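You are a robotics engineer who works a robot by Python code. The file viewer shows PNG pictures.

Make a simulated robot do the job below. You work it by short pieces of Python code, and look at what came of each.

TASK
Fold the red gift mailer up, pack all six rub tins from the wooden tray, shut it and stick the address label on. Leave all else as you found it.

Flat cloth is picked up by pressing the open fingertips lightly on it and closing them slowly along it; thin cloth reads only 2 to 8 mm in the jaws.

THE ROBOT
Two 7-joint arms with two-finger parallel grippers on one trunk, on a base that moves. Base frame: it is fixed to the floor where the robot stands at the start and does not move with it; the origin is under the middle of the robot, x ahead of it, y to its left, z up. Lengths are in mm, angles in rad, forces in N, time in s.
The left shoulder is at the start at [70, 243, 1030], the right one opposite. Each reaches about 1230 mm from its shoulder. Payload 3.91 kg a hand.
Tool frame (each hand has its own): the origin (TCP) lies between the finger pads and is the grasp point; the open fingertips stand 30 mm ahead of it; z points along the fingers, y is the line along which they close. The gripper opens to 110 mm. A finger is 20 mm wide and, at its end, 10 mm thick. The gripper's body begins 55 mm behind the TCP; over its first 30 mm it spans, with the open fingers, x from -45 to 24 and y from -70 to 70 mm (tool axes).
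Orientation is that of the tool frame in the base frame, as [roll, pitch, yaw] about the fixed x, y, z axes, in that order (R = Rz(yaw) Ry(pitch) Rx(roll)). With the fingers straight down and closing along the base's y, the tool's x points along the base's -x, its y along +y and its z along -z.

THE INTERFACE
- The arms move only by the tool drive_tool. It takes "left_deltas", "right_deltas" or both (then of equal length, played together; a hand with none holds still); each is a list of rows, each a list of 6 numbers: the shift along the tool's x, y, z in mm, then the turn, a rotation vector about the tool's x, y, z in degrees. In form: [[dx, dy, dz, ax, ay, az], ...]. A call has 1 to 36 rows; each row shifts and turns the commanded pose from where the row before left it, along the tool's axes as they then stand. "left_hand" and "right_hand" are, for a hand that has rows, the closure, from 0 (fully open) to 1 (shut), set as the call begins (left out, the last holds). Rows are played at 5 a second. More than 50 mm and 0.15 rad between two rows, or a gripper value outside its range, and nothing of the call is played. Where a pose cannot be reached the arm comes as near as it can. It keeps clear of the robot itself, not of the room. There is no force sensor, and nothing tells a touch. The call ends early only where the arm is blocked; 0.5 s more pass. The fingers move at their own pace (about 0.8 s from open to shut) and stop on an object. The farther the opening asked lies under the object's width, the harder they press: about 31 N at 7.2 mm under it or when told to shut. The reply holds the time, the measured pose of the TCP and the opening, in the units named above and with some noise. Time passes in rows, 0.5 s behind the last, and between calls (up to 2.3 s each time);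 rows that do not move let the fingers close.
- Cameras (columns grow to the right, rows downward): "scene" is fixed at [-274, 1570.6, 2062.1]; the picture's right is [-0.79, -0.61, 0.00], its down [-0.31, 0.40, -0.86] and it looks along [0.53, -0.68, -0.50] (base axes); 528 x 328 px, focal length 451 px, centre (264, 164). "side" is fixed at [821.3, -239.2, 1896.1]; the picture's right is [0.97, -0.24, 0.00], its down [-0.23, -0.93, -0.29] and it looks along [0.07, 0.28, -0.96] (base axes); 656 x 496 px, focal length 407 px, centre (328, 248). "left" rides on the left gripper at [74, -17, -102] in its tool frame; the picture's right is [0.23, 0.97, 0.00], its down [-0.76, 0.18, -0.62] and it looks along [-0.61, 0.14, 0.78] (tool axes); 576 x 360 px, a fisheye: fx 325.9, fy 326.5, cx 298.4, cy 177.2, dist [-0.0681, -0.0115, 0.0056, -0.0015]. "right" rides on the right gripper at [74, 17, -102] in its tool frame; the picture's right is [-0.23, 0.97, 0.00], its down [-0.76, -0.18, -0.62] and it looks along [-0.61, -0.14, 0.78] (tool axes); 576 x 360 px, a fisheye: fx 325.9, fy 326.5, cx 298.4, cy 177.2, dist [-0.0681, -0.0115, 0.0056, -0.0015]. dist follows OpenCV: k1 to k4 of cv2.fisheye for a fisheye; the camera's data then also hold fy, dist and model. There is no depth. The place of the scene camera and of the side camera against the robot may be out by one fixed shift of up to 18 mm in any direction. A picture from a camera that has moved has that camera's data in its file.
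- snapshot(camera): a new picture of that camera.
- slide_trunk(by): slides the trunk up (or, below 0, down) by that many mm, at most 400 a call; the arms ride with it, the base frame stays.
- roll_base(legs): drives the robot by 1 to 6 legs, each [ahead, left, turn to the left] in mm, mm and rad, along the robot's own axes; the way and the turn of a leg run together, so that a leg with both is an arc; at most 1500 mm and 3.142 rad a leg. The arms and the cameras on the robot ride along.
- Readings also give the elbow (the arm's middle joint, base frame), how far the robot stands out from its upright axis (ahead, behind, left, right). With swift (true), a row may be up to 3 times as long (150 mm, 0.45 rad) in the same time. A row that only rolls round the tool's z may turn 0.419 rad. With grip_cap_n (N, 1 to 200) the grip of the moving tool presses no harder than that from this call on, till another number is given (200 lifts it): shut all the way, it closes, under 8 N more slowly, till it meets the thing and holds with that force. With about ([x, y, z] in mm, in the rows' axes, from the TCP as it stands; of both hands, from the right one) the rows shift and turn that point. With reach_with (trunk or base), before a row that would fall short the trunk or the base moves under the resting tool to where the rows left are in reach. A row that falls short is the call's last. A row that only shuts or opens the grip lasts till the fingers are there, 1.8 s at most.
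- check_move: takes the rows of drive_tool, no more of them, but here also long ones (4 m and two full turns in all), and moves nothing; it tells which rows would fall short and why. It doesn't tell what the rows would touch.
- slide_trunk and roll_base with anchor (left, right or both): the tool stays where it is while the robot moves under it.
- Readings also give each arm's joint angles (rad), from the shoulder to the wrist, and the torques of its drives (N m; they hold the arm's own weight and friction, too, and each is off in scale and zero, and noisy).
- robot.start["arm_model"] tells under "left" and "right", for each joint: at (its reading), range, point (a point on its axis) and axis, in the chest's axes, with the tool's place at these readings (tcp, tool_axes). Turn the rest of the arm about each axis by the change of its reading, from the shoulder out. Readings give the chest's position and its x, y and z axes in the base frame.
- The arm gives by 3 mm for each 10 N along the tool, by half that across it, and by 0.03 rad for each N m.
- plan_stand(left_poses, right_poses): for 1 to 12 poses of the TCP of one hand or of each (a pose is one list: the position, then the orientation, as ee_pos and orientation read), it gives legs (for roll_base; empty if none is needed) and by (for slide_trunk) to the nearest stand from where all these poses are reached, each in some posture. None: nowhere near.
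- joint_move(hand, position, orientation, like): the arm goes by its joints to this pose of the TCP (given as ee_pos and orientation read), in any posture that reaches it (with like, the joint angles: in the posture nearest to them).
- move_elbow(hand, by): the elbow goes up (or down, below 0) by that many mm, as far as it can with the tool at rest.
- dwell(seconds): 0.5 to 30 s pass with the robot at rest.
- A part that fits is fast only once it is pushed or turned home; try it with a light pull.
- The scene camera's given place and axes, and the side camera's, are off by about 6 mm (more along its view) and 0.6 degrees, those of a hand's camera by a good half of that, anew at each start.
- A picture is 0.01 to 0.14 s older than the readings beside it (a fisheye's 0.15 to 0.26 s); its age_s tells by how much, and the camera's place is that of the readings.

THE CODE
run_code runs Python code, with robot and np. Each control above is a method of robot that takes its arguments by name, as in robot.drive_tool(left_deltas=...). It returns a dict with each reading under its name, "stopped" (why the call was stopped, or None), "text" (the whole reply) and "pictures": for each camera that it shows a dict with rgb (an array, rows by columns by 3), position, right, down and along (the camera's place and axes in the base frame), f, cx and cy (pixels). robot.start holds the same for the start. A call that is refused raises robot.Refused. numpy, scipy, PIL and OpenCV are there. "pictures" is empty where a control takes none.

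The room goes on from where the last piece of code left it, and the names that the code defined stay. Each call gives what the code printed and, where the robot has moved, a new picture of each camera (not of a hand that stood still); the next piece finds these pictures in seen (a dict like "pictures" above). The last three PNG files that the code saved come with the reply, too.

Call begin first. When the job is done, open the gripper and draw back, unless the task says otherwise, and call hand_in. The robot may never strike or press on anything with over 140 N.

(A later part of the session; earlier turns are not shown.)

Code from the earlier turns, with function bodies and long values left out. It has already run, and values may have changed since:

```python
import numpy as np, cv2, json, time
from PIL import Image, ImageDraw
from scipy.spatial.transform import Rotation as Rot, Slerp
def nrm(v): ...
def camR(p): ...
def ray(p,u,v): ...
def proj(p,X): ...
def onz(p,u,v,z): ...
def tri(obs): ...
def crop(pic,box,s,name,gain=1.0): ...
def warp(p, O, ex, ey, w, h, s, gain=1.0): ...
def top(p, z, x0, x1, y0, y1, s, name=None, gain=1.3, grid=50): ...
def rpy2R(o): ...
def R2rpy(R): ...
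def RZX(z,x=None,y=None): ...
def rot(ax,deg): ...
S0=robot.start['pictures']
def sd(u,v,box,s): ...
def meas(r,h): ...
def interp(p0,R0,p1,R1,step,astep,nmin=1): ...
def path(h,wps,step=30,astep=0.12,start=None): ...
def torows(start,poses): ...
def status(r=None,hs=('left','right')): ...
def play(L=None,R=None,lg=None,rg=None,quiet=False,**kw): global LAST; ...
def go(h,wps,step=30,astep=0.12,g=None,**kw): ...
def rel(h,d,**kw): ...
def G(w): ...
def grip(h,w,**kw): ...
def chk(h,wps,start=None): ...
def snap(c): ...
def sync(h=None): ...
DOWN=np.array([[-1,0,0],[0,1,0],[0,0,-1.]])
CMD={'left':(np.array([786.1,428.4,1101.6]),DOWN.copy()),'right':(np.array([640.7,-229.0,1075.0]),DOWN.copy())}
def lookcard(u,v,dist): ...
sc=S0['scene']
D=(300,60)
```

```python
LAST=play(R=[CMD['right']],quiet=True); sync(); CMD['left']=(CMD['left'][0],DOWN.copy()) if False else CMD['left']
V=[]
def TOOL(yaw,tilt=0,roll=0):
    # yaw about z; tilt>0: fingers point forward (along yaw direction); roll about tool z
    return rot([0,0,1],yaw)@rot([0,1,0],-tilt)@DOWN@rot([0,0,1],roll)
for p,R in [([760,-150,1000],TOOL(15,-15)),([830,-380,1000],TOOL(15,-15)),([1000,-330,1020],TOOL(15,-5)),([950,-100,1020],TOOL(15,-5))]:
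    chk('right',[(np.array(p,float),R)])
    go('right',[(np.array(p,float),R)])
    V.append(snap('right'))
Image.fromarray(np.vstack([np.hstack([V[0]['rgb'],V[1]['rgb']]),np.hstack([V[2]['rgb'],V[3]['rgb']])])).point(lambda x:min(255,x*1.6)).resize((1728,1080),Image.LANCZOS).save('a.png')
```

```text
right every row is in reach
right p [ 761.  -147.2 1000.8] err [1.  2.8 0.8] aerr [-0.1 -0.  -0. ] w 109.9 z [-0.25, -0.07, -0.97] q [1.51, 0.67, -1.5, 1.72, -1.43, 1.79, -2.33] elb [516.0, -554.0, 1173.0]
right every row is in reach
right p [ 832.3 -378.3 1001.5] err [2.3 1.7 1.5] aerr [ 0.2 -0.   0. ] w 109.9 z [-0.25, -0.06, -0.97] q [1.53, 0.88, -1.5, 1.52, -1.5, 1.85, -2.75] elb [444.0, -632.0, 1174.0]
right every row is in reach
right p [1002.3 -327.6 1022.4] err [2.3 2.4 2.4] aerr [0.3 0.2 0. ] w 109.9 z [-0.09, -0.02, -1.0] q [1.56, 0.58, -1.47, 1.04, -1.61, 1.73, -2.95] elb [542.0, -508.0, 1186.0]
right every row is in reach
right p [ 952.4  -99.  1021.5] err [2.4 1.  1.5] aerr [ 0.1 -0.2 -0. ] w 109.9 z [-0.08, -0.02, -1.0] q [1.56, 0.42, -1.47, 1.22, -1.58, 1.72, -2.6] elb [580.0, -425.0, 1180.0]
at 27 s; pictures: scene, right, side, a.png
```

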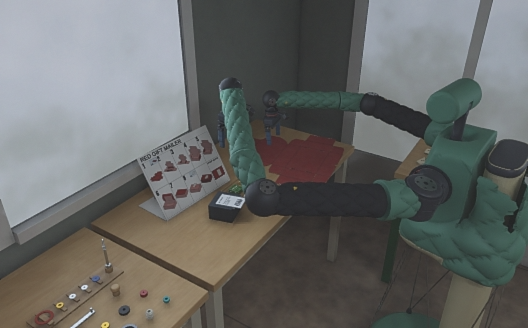

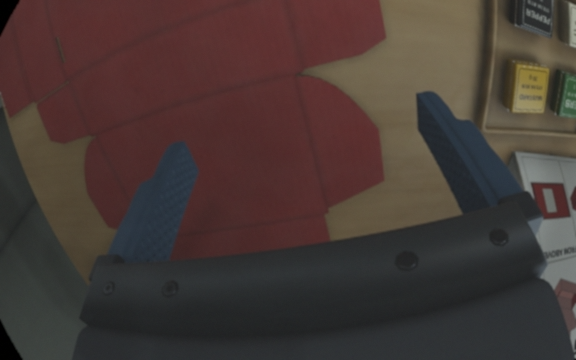

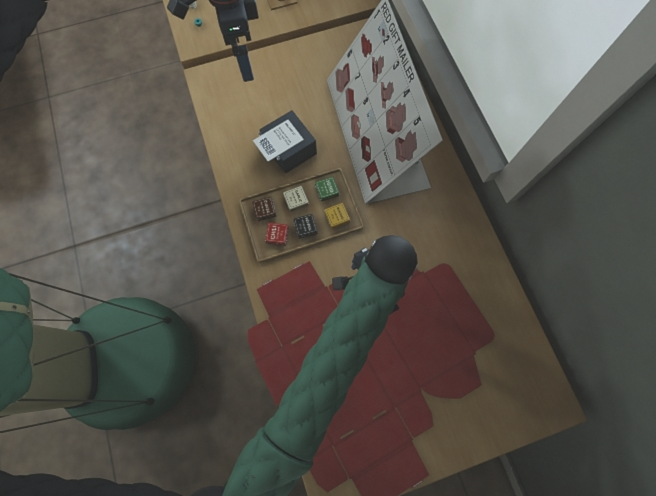

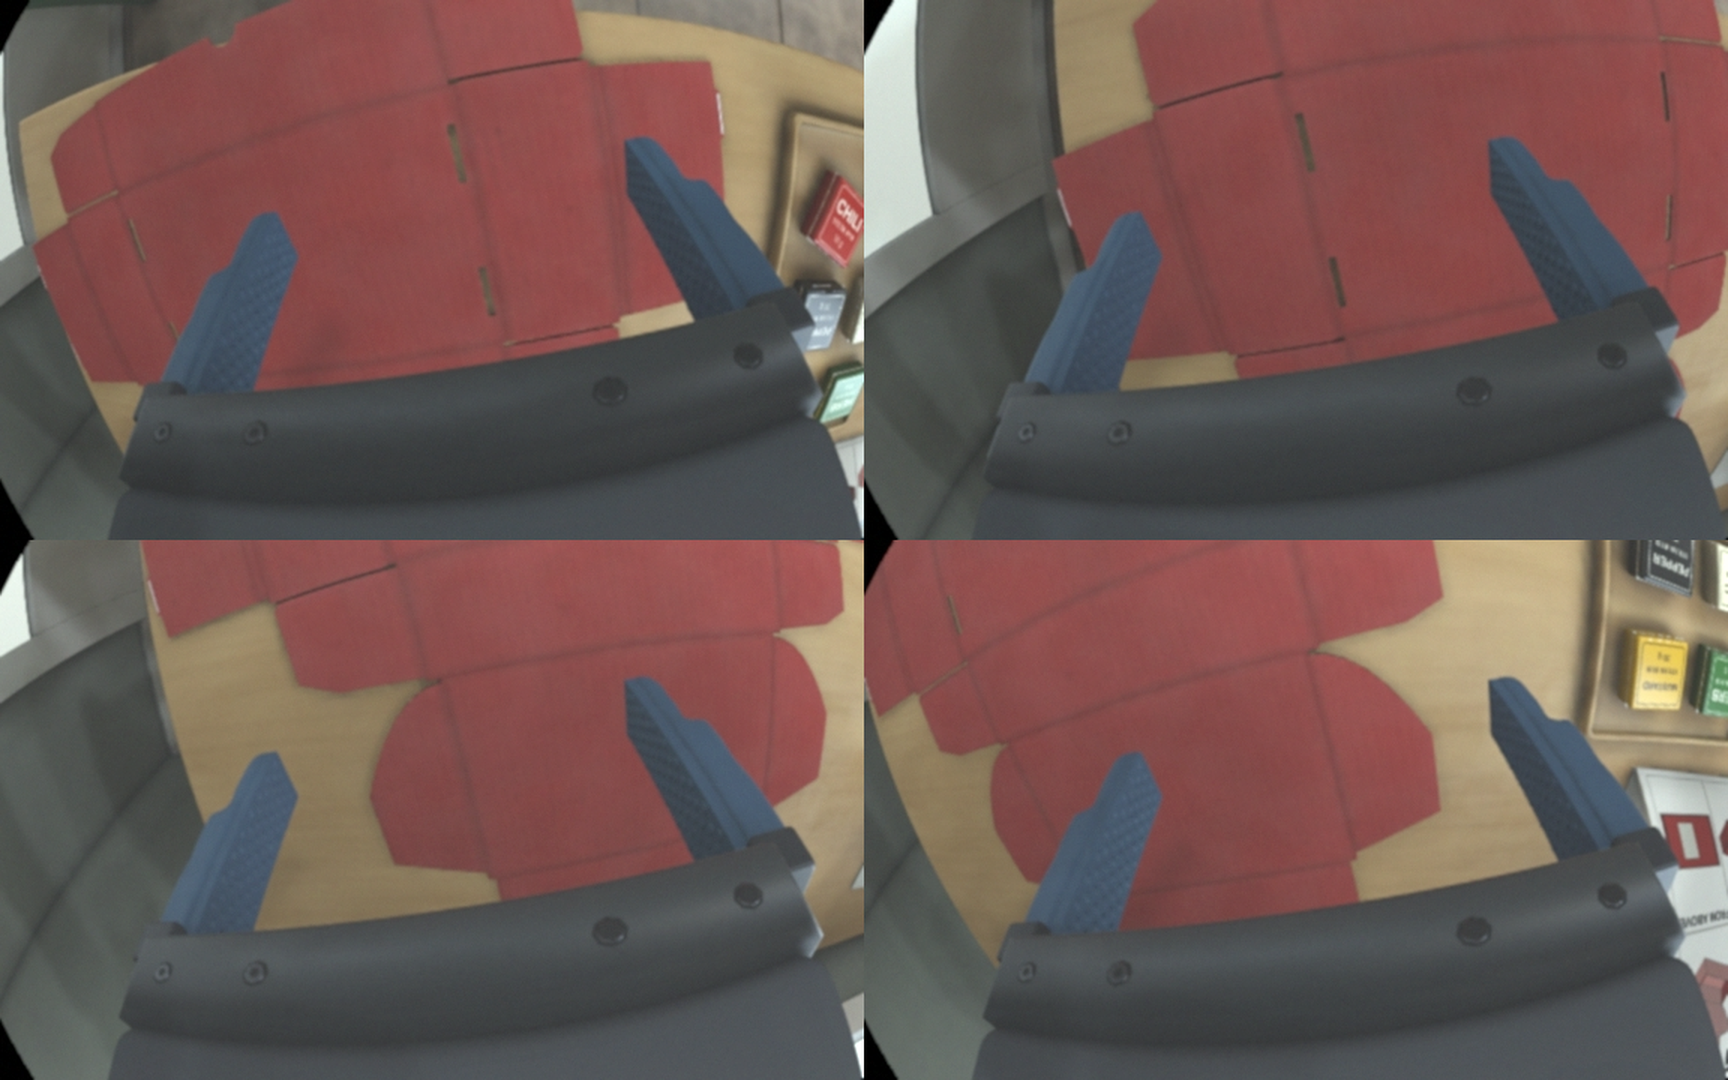

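```python
def q(i,u,v): 
    u-=864*(i%2); v-=540*(i//2); return (V[i],(u+.5)/1.5-.5,(v+.5)/1.5-.5)
F={'slotLF':[q(0,457,153),q(1,1665,97)],'slotLB':[q(0,487,291),q(1,1669,217)],'slotRF':[q(0,138,240),q(1,1304,142)],
'cornFR':[q(0,118,193),q(1,1281,74)],'cornBR':[q(1,1343,341),q(2,394,566),q(3,965,663)],'lidR':[q(2,436,680),q(3,1003,744)],'lidL':[q(2,774,633),q(3,1314,651)],
'rollRB':[q(2,169,637),q(3,878,714)],'dustL':[q(2,819,777),q(3,1439,810)],'earBL':[q(2,843,611),q(3,1442,598)]}
for k,o in F.items(): print(k,*tri(o))
```

```text
slotLF [ 764.9 -152.1  845.8] [0. 0.]
slotLB [ 849.3 -129.4  846.4] [0.5 0.5]
slotRF [ 829.6 -391.4  844.1] [0.7 0.7]
cornFR [ 791.  -405.4  845.6] [1.2 1.2]
cornBR [ 957.2 -362.4  847.6] [1.6 2.9 2.1]
lidR [1027.6 -337.3  850. ] [2.5 2.5]
lidL [ 966.9 -100.   841. ] [1.8 1.8]
rollRB [ 990.  -520.7  846.1] [3.9 3.9]
dustL [1075.4   -6.8  847.4] [2.3 2.3]
earBL [926.7 -25.6 844.3] [2.2 2.2]
at 27 s; pictures: none, as the robot has not moved
```

```python
class Fr:
    def __init__(s,x,y,yaw,z=845.):
        s.o=np.array([x,y,z],float); s.yaw=yaw; s.R=rot([0,0,1],yaw)
    def w(s,*p): 
        p=np.array(p[0] if len(p)==1 else p,float); return s.o+p@s.R.T
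    def l(s,P): return (np.array(P,float)-s.o)@s.R
    def d(s,*v): return s.R@np.array(v[0] if len(v)==1 else v,float)
def ltop(p,F,z,x0,x1,y0,y1,s,name=None,gain=1.4,grid=20):
    a=warp(p,F.w(x1,y1,z),F.d(0,-1,0),F.d(-1,0,0),y1-y0,x1-x0,s,gain)
    im=Image.fromarray(a); d=ImageDraw.Draw(im,'RGBA')
    if grid:
        for x in range(int(np.ceil(x0/grid))*grid,int(x1)+1,grid):
            d.line([(0,(x1-x)*s),(im.width,(x1-x)*s)],fill=(0,255,255,35)); d.text((2,(x1-x)*s),str(x),fill=(255,255,0))
        for y in range(int(np.ceil(y0/grid))*grid,int(y1)+1,grid):
            d.line([((y1-y)*s,0),((y1-y)*s,im.height)],fill=(0,255,255,35)); d.text(((y1-y)*s+2,2),str(y),fill=(255,255,0))
    if name: im.save(name)
    return im
BX=Fr(839.5,-260.3,15.1)
ltop(V[0],BX,0.5,-180,120,-40,320,3.5,'a.png',1.6)
ltop(V[1],BX,0.5,-180,120,-320,40,3.5,'b.png',1.6)
ltop(S0['side'],BX,3,-180,420,-320,320,2,'c.png',1.6)
```

```text
at 27 s; pictures: a.png, b.png, c.png
```

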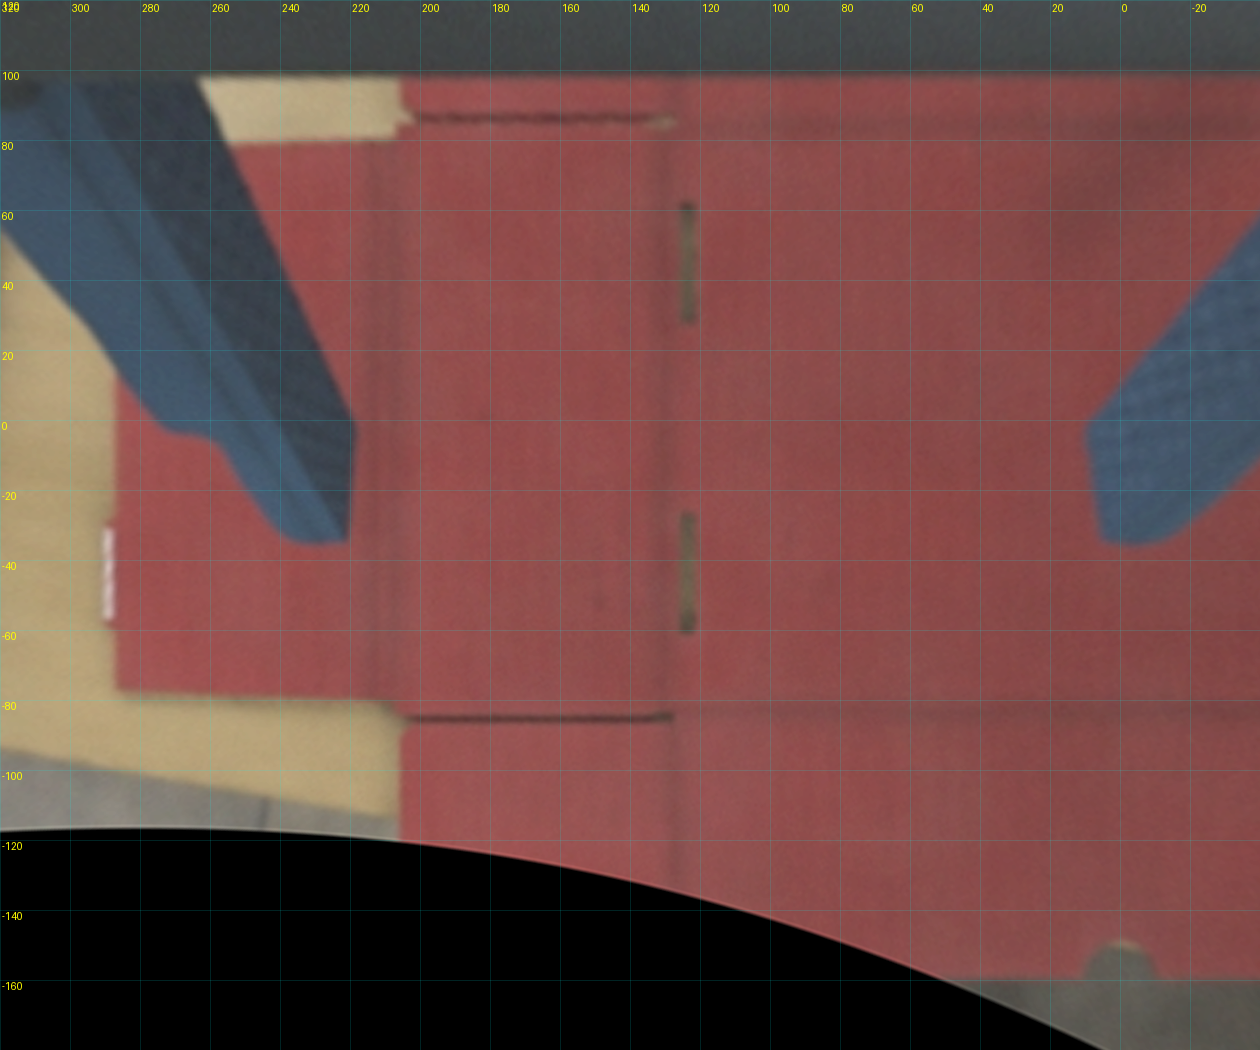

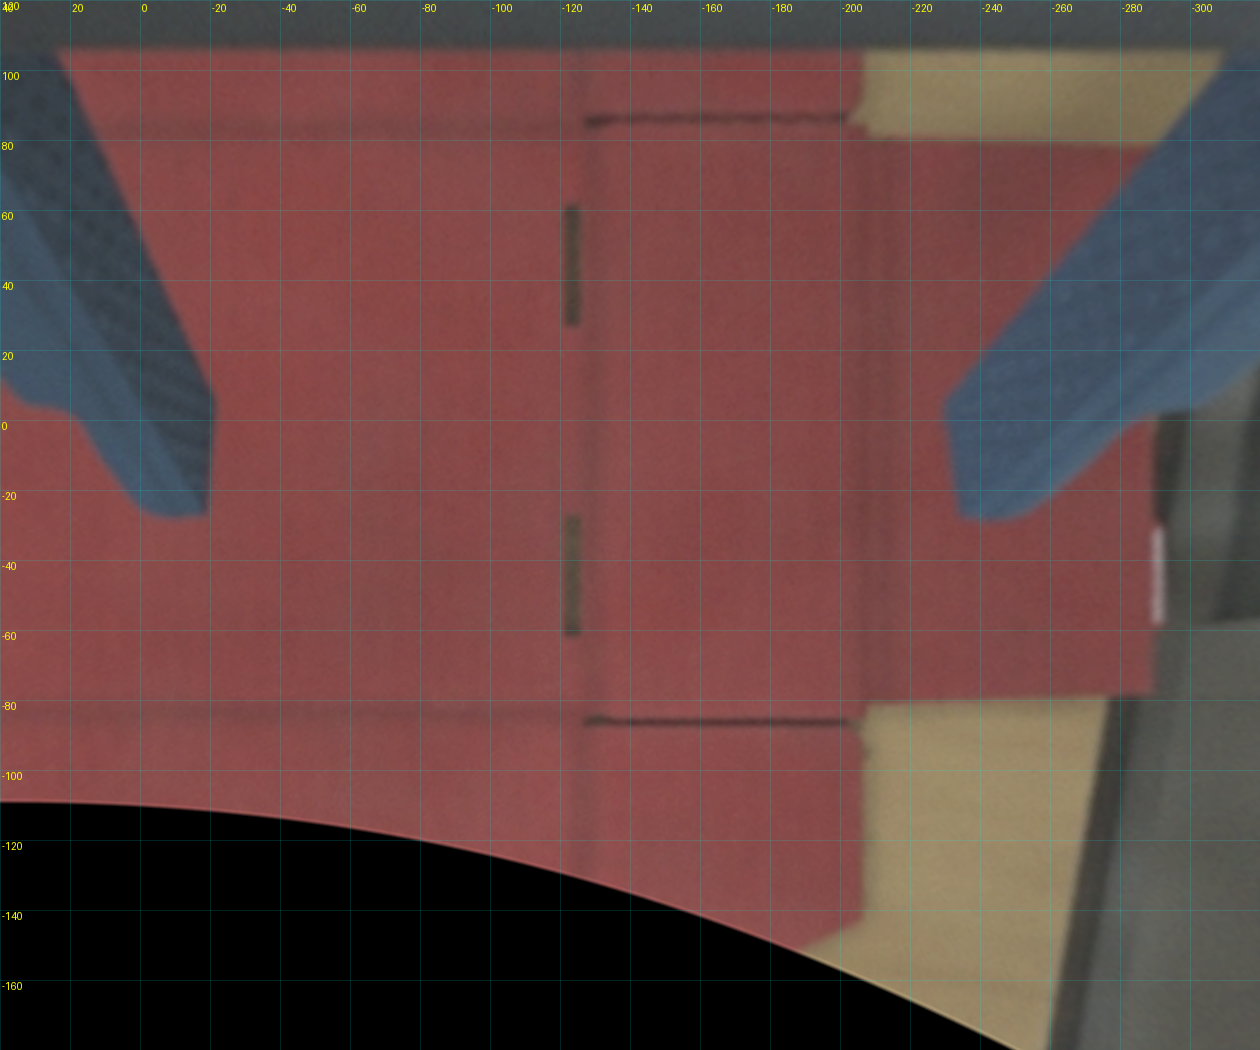

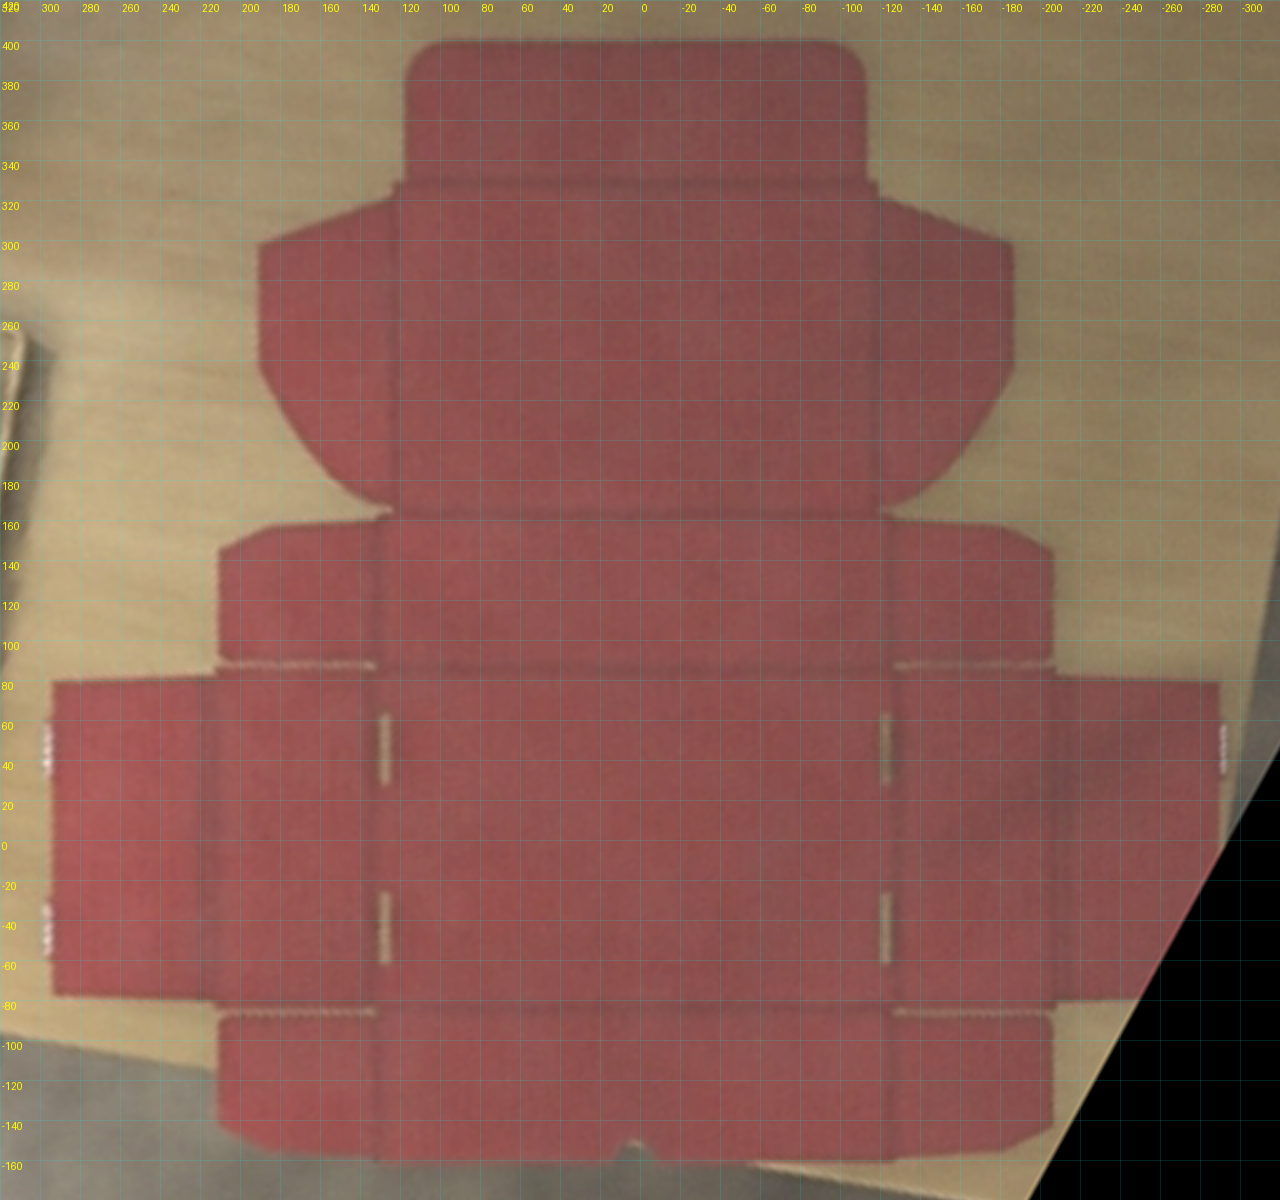

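```python
lib3=r'''
from scipy.optimize import least_squares
def H(R=np.eye(3),t=(0,0,0)):
    T=np.eye(4);T[:3,:3]=R;T[:3,3]=t;return T
def hinge(pt,ax,deg):
    R=rot(ax,deg); pt=np.array(pt,float); return H(R,pt-R@pt)
def mir(P): return [(x,-y) for x,y in P]
PAN={}
def addp(n,par,pt,ax,poly): PAN[n]=(par,pt,ax,np.array([(x,y,0) for x,y in poly],float))
addp('base',None,None,None,[(-84,-130),(84,-130),(84,130),(-84,130)])
addp('F','base',(-84,0,0),(0,1,0),[(-84,-127.5),(-84,127.5),(-159.5,127.5),(-159.5,10),(-150,5),(-150,-5),(-159.5,-10),(-159.5,-127.5)])
addp('B','base',(84,0,0),(0,-1,0),[(84,-127.5),(84,127.5),(160.5,127.5),(160.5,-127.5)])
addp('lid','B',(160.5,0,0),(0,-1,0),[(160.5,-119.5),(160.5,119.5),(325,119.5),(325,-119.5)])
addp('T','lid',(325,0,0),(0,-1,0),[(325,-114.5),(325,114.5),(378,114.5),(391,109),(396,97),(396,-97),(391,-109),(378,-114.5)])
for s,n in ((1,'L'),(-1,'R')):
    m=(lambda P:P) if s>0 else mir
    ear=[(87,127.5),(87,202),(91,206.5),(143,206.5),(154,180),(158,127.5)]
    addp('eF'+n,'F',(0,127.5*s,0),(s,0,0),m([(-x,y) for x,y in ear]))
    addp('eB'+n,'B',(0,127.5*s,0),(s,0,0),m(ear))
    addp('S'+n,'base',(0,130*s,0),(s,0,0),m([(-84,130),(84,130),(84,206),(-84,206)]))
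    addp('t'+n,'S'+n,(0,206*s,0),(s,0,0),m([(-81,206),(81,206),(81,213),(-81,213)]))
    addp('I'+n,'t'+n,(0,213*s,0),(s,0,0),m([(-80.5,213),(80.5,213),(78,287),(58,287),(58,290),(31,290),(31,287),(-31,287),(-31,290),(-58,290),(-58,287),(-78,287)]))
    addp('D'+n,'lid',(0,119.5*s,0),(s,0,0),m([(164,119.5),(167,135),(180,153),(204,172),(234,187),(294,187),(318,119.5)]))
def panT(n,A):
    par,pt,ax,_=PAN[n]
    if par is None: return np.eye(4)
    return panT(par,A)@hinge(pt,ax,A.get(n,0))
def ap(T,P): return np.array(P,float)@T[:3,:3].T+T[:3,3]
def bp(n,A,x,y,z=0): return ap(panT(n,A),[x,y,z])
def overlay(p,F,A,box=None,s=2,name=None,gain=1.4,only=None,extra=None):
    a=np.clip(p['rgb'].astype(float)*gain,0,255).astype(np.uint8); im=Image.fromarray(a)
    if box is None: box=(0,0,im.width,im.height)
    im=im.crop(box); im=im.resize((int(im.width*s),int(im.height*s)),Image.LANCZOS); d=ImageDraw.Draw(im,'RGBA')
    def line(P,col):
        Q=np.concatenate([np.linspace(P[i],P[i+1],12) for i in range(len(P)-1)])
        uv=(proj(p,Q)-box[:2]+.5)*s-.5
        d.line([tuple(x) for x in uv],fill=col,width=1)
    for n in (only if only is not None else PAN):
        P=F.w(ap(panT(n,A),PAN[n][3])); line(np.vstack([P,P[:1]]),(0,255,255,170))
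    for P in extra or []: line(np.array(P,float),(255,255,0,220))
    if name: im.save(name)
    return im
AM=robot.start['arm_model']
def fk(h,q,ch):
    m=AM[h]; T=ch.copy(); pts=[]; axs=[]
    for i in range(7):
        pts.append(ap(T,m['point'][i])); axs.append(T[:3,:3]@nrm(m['axis'][i]))
        T=T@hinge(m['point'][i],m['axis'][i],np.degrees(q[i]-m['at'][i]))
    return ap(T,m['tcp']),T[:3,:3]@np.array(m['tool_axes']).T,np.array(pts),np.array(axs)
def chest(r=None):
    r=r or LAST; return H(np.array(r['chest axes']).T,r['chest position'])
def ikstep(h,q,p,R,ch,it=8):
    lim=np.array(AM[h]['range']); q=np.array(q,float)
    for k in range(it):
        c,C,pts,axs=fk(h,q,ch)
        e=np.r_[(p-c)/300,Rot.from_matrix(R@C.T).as_rotvec()]
        if np.linalg.norm(e)<1e-3: break
        J=np.vstack([np.cross(axs,c-pts).T/300,axs.T]); W=np.ones(7)
        for rep in range(3):
            Jw=J*W; dq=W*(Jw.T@np.linalg.solve(Jw@Jw.T+1e-4*np.eye(6),e))
            bad=((q+dq<lim[:,0])|(q+dq>lim[:,1]))&(W>0.01)
            if not bad.any(): break
            W[bad]=0.001
        q=np.clip(q+dq*min(1,0.3/max(1e-9,abs(dq).max())),lim[:,0],lim[:,1])
    c,C,pts,axs=fk(h,q,ch)
    return q,np.linalg.norm(p-c),np.degrees(np.linalg.norm(Rot.from_matrix(R@C.T).as_rotvec())),pts
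'''
open('lib3.py','w').write(lib3); exec(lib3)
for h in('left','right'):
    c,C,pts,_=fk(h,LAST[h+'_joint angles'],chest()); print(c,LAST[h+'_ee_pos'],np.degrees(Rot.from_matrix(C@meas(LAST,h)[1].T).as_rotvec()),pts)
overlay(V[2],BX,{},s=2.5,name='a.png',gain=1.6)
overlay(V[3],BX,{},s=2.5,name='b.png',gain=1.6)
```

```text
[ 790.3  378.4 1261.3] [799.2, 378.3, 1252.6] [-0.  -0.5  0. ] [[  74.1  157.2 1186.1]
 [  74.1  243.8 1186. ]
 [ 168.4  374.4 1206.1]
 [ 415.4  657.2 1266.4]
 [ 550.1  587.8 1329.1]
 [ 788.1  378.8 1451.2]
 [ 788.7  378.7 1396.2]]
[ 944.4  -98.8 1030.7] [952.4, -99.0, 1021.5] [ 0.  -0.6  0. ] [[  74.1 -154.5 1186.5]
 [  74.1 -241.2 1186.6]
 [ 222.6 -306.6 1184.1]
 [ 583.9 -425.3 1181.5]
 [ 721.8 -337.2 1192.7]
 [ 958.   -95.1 1220.2]
 [ 954.1  -96.2 1165.4]]
at 27 s; pictures: a.png, b.png
```

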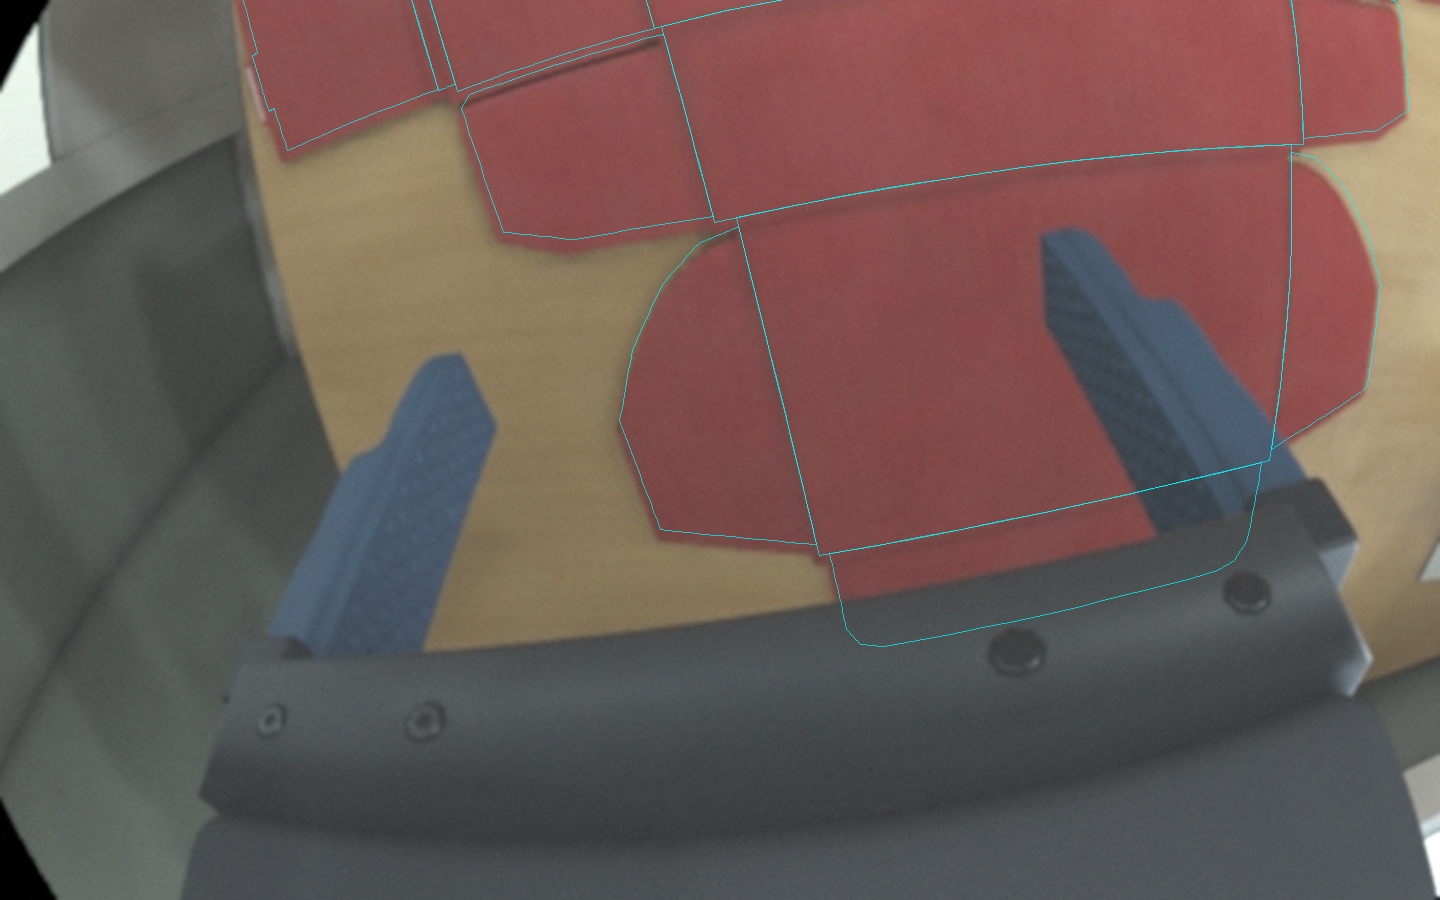

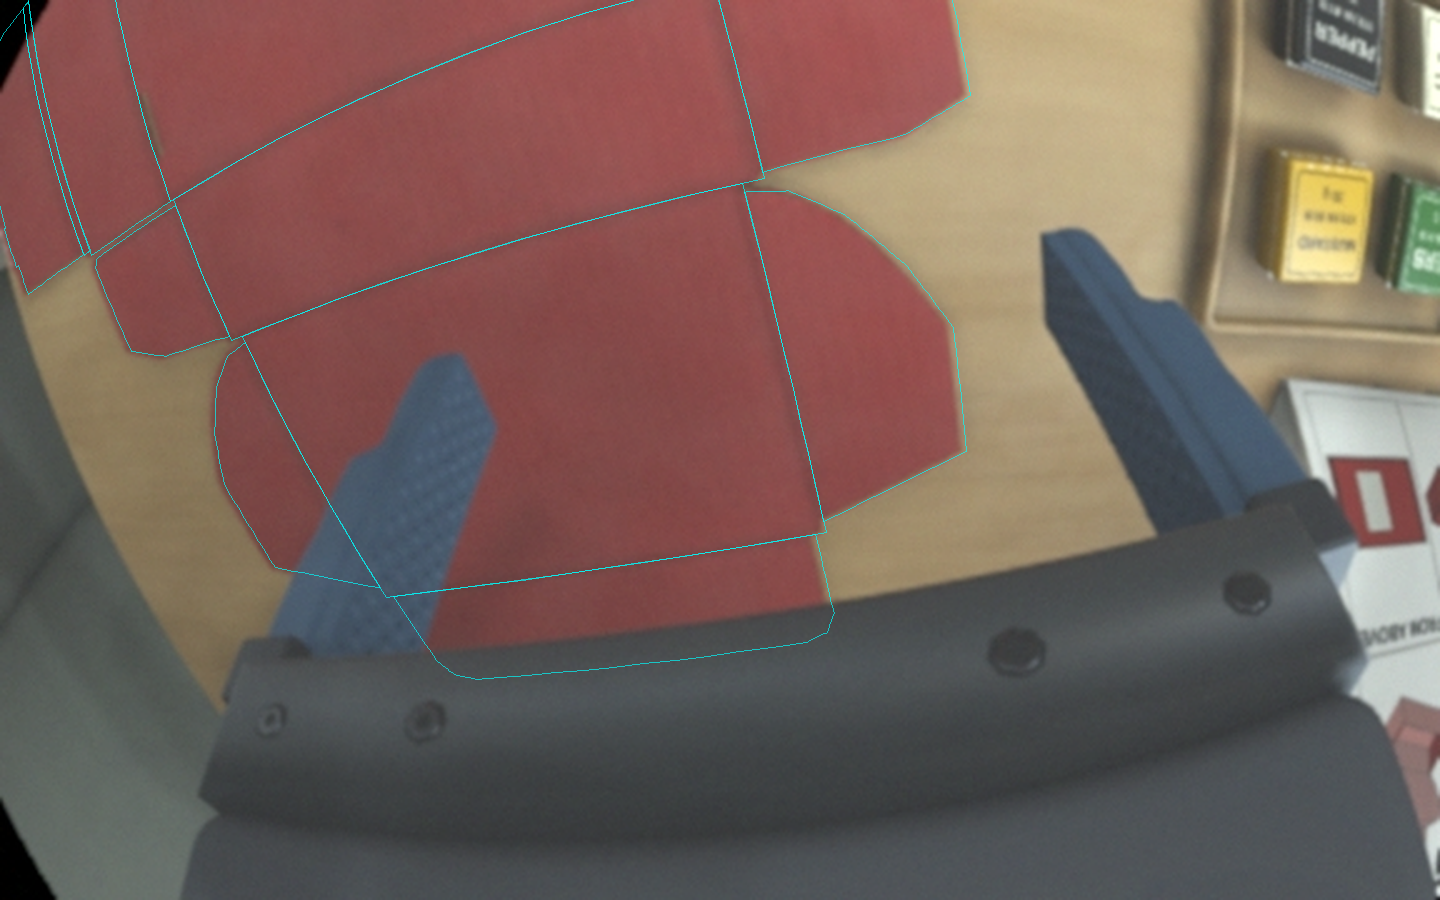

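```python
for z in (780,):
  for u,v in [(380,450),(500,480),(470,340),(680,328),(905,382)]: print(onz(sc,*sd(u,v,D,4),z))
crop(seen['scene'],(380,100,528,328),4,'a.png',1.5)
crop(seen['side'],(0,250,300,496),3,'b.png',1.5)
```

```text
[ 448.  -533.6  780. ]
[ 289.9 -558.7  780. ]
[ 472.6 -921.5  780. ]
[  231.5 -1157.8   780. ]
[  -79.5 -1182.2   780. ]
at 27 s; pictures: a.png, b.png
```

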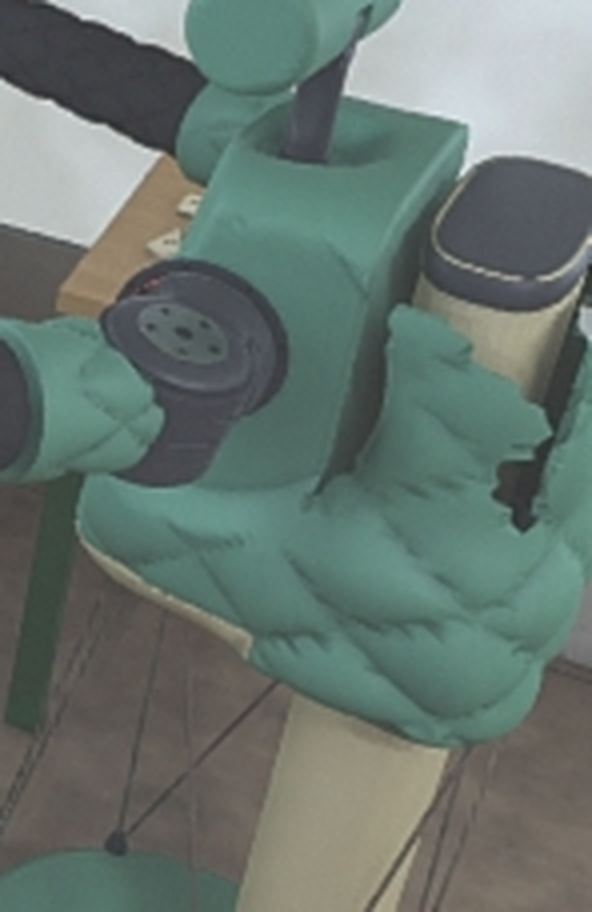

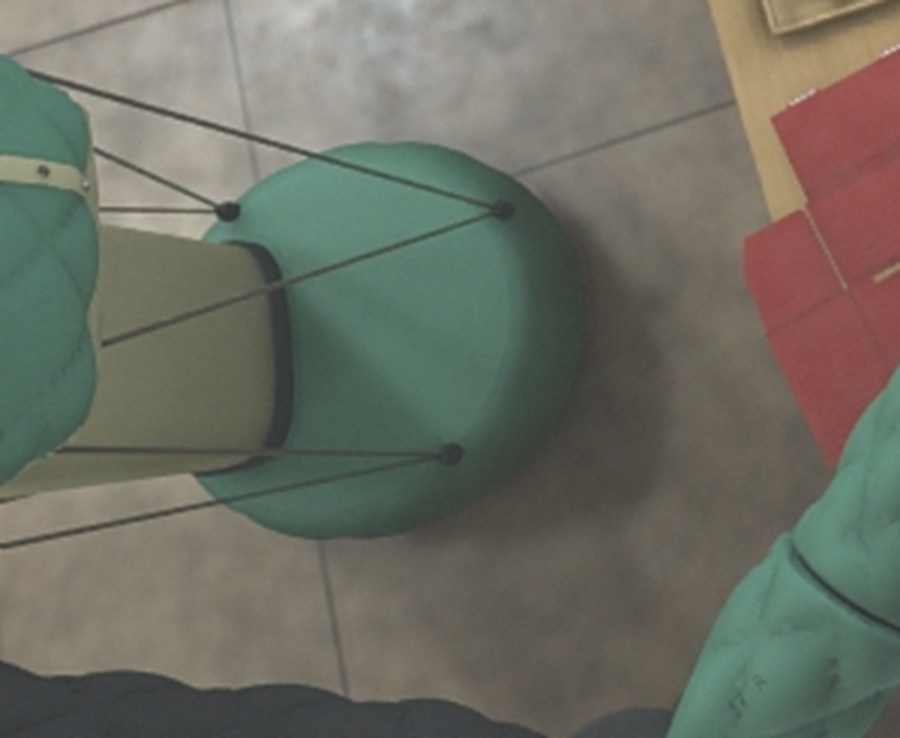

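```python
go('right',[(np.array([780,-250,1100.]),TOOL(0))])
LAST=robot.roll_base(legs=[[60,-150,0]]); print(LAST['text']); sync()
```

```text
right p [ 780.3 -250.5 1100.3] err [ 0.3 -0.5  0.3] aerr [ 0.3 -0.1 -0.1] w 109.9 z [0.0, 0.0, -1.0] q [1.59, 0.86, -1.38, 1.8, -1.52, 1.75, -2.19] elb [452.0, -627.0, 1201.0]
t: 31.0
left_ee_pos: [861.9, 225.2, 1252.1]
left_orientation: [3.141, 0.001, 3.136]
left_width: 109.9
left_joint angles: [1.782, 0.934, -1.367, 1.611, 1.714, -1.929, 0.712]
left_joint torques: [36.46, -7.2, 20.49, 0.81, -0.12, -0.08, 0.68]
left_elbow: [474.4, 504.7, 1268.0]
right_ee_pos: [842.6, -404.1, 1097.8]
right_orientation: [3.134, -0.001, 3.138]
right_width: 109.9
right_joint angles: [1.588, 0.855, -1.384, 1.794, -1.52, 1.754, -2.196]
right_joint torques: [46.56, -0.08, 21.1, -3.75, 0.71, 0.44, -0.07]
right_elbow: [511.6, -779.0, 1203.0]
trunk travel left (down, up): [-632.0, 308.0]
robot x, y, heading: [58.9, -149.1, -0.005]
stands out: [866.0, 270.0, 745.0, 717.0]
chest position: [73.7, -153.6, 1186.0]
chest axes: [[0.9999, -0.0014, -0.0105], [0.0014, 1.0, 0.0004], [0.0104, -0.0004, 0.9999]]
at 31 s; pictures: scene, right, left, side
```

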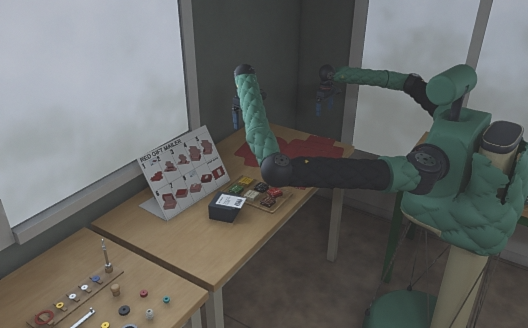

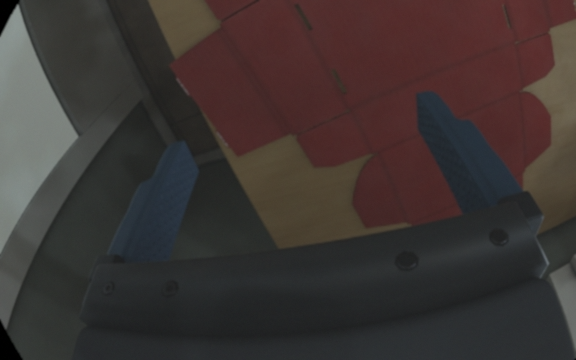

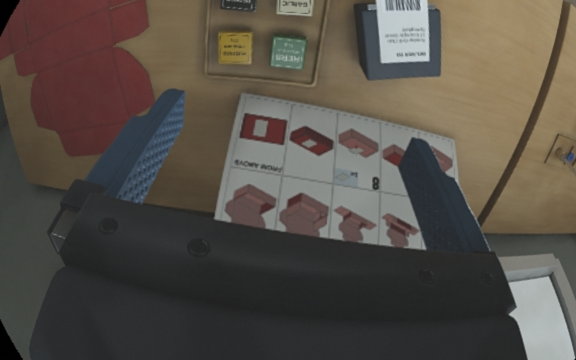

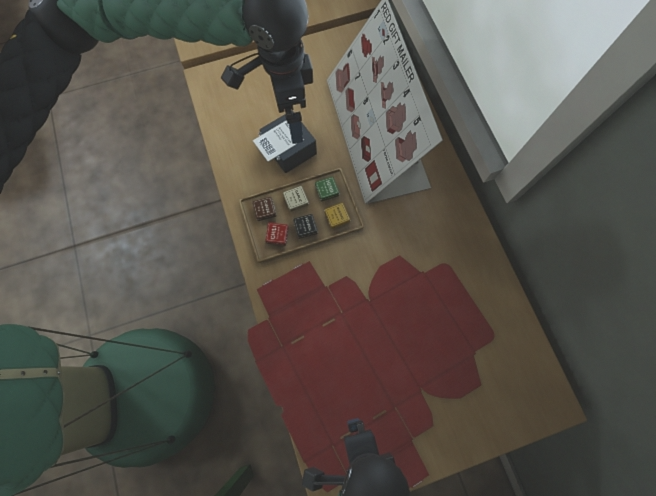

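```python
def campose(h,cam,R):
    off=np.array([74,-17 if h=='left' else 17,-102]); return np.array(cam,float)-R@off,R
Rl=TOOL(-82,72)
pl=campose('left',[820,0,1170],Rl); print(pl[0])
chk('left',[pl]); chk('right',[(np.array([820,-330,1130.]),TOOL(-90))])
go('right',[(np.array([820,-330,1130.]),TOOL(0))])
go('left',[pl])
g1=snap('left')
go('right',[(None,TOOL(-90))],g=0)
g2=snap('left')
grip('right',0)
g3=snap('left')
pr,Rr=meas(LAST,'right')
def toolview(p,pr,Rr,ex,s=3.2):
    a=warp(p,pr+Rr@(np.array([0,0,-220])-130*np.array(ex)),Rr@np.array(ex),Rr@np.array([0,0,1]),260,270,s,1.8)
    im=Image.fromarray(a); d=ImageDraw.Draw(im,'RGBA')
    for k in range(-120,121,20): d.line([((k+130)*s,0),((k+130)*s,im.height)],fill=(0,255,255,50)); d.text(((k+130)*s,0),str(k))
    for k in range(-200,41,20): d.line([(0,(k+220)*s),(im.width,(k+220)*s)],fill=(0,255,255,50)); d.text((0,(k+220)*s),str(k))
    return np.array(im)
Image.fromarray(np.hstack([toolview(g2,pr,Rr,[0,1,0]),toolview(g3,pr,Rr,[0,1,0])])).save('a.png')
Image.fromarray(toolview(g1,pr,TOOL(0),[1,0,0])).save('b.png')
```

```text
[ 853.5 -116.3 1208.9]
left every row is in reach
right every row is in reach
right p [ 819.3 -325.4 1132.3] err [-0.7  4.6  2.3] aerr [-0.4 -0.2 -0.1] w 109.9 z [0.0, -0.01, -1.0] q [1.62, 0.76, -1.36, 1.83, -1.48, 1.79, -2.06] elb [545.0, -739.0, 1212.0]
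left p [ 854.1 -115.8 1206.9] err [ 0.6  0.5 -2. ] aerr [-0.3  0.1  0.1] w 109.9 z [0.13, -0.94, -0.3] q [1.26, 0.74, -0.99, 1.84, 1.99, -0.83, -0.53] elb [540.0, 429.0, 1079.0]
right p [ 819.5 -330.1 1130.1] err [-0.5 -0.1  0.1] aerr [-0.2  0.1 -0.3] w 109.9 z [-0.0, -0.0, -1.0] q [1.65, 0.77, -1.4, 1.83, -1.47, 1.77, -0.49] elb [545.0, -743.0, 1225.0]
right p [ 819.3 -329.6 1130.2] err [-0.7  0.4  0.2] aerr [-0.1  0.1  0.1] w 0.2 z [-0.0, -0.0, -1.0] q [1.65, 0.77, -1.4, 1.83, -1.47, 1.77, -0.49] elb [542.0, -747.0, 1226.0]
at 41 s; pictures: scene, right, left, side, a.png, b.png
```

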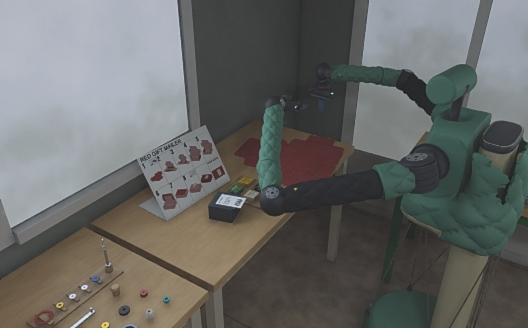

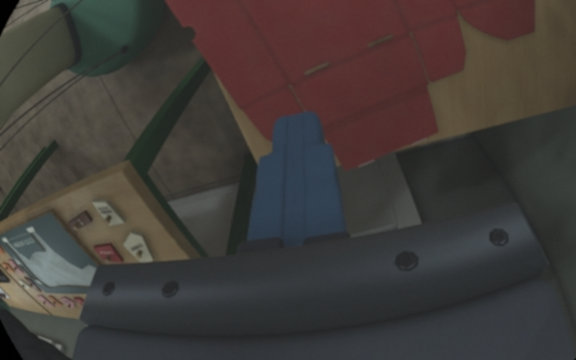

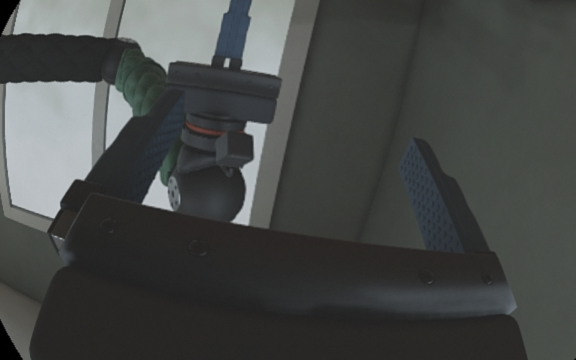

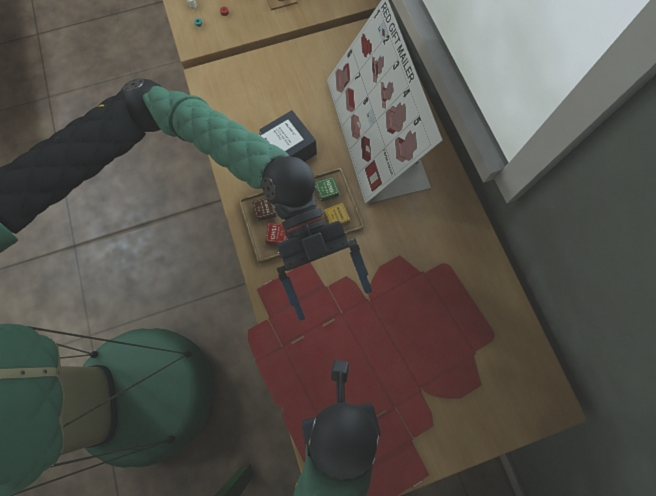

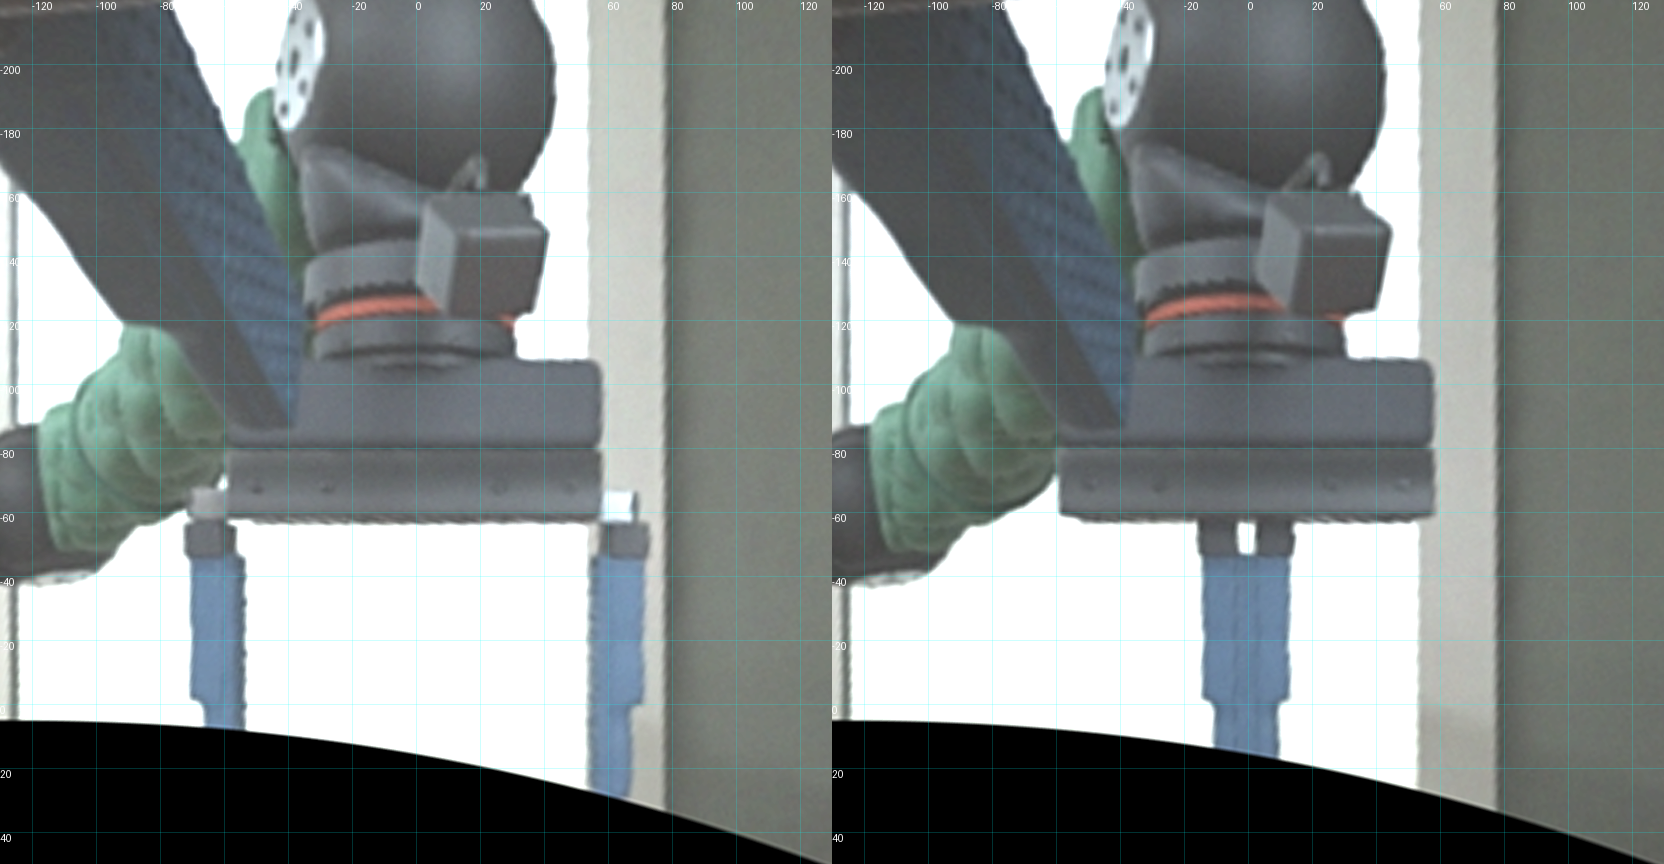

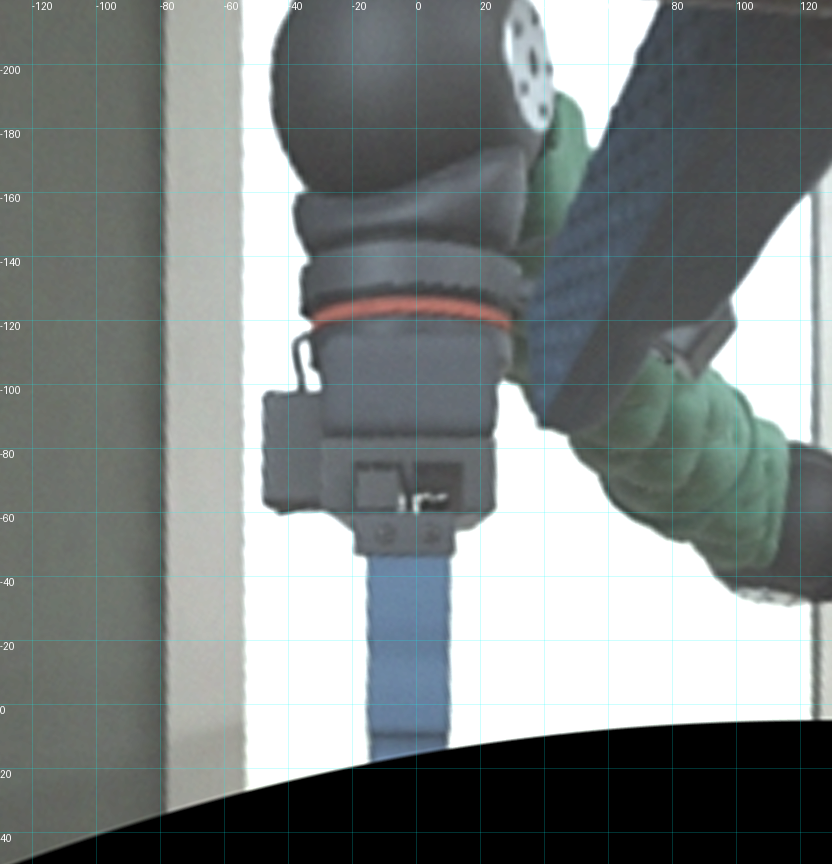

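```python
for a in [q(0,20,122),q(0,157,62),q(0,580,12),q(0,862,68),q(1,1056,20),q(1,1058,150),q(2,145,560),q(2,175,720),q(2,203,820),q(3,864,720),q(3,985,940)]:
    print(onz(*a,843.5))
for u,v in [(585,420),(181,65),(241,270),(306,493),(430,473)]: print('side',onz(S0['side'],u,v,846))
overlay(seen['right'],BX,{},s=2.5,name='a.png',gain=1.8)
```

```text
[ 717.9 -555.8  843.5]
[ 699.1 -357.   843.5]
[676.2 -87.2 843.5]
[651.3 151.1 843.5]
[ 743.9 -555.3  843.5]
[ 833.1 -554.6  843.5]
[ 933.7 -538.6  843.5]
[1058.  -528.3  843.5]
[1146.6 -524.3  843.5]
[ 990.3 -561.5  843.5]
[1291.8 -492.9  843.5]
side [1390.3 -498.2  846. ]
side [596.2 754.8 846. ]
side [658.7  63.1 846. ]
side [ 707.8 -487.9  846. ]
side [ 995.2 -517.1  846. ]
at 41 s; pictures: a.png
```

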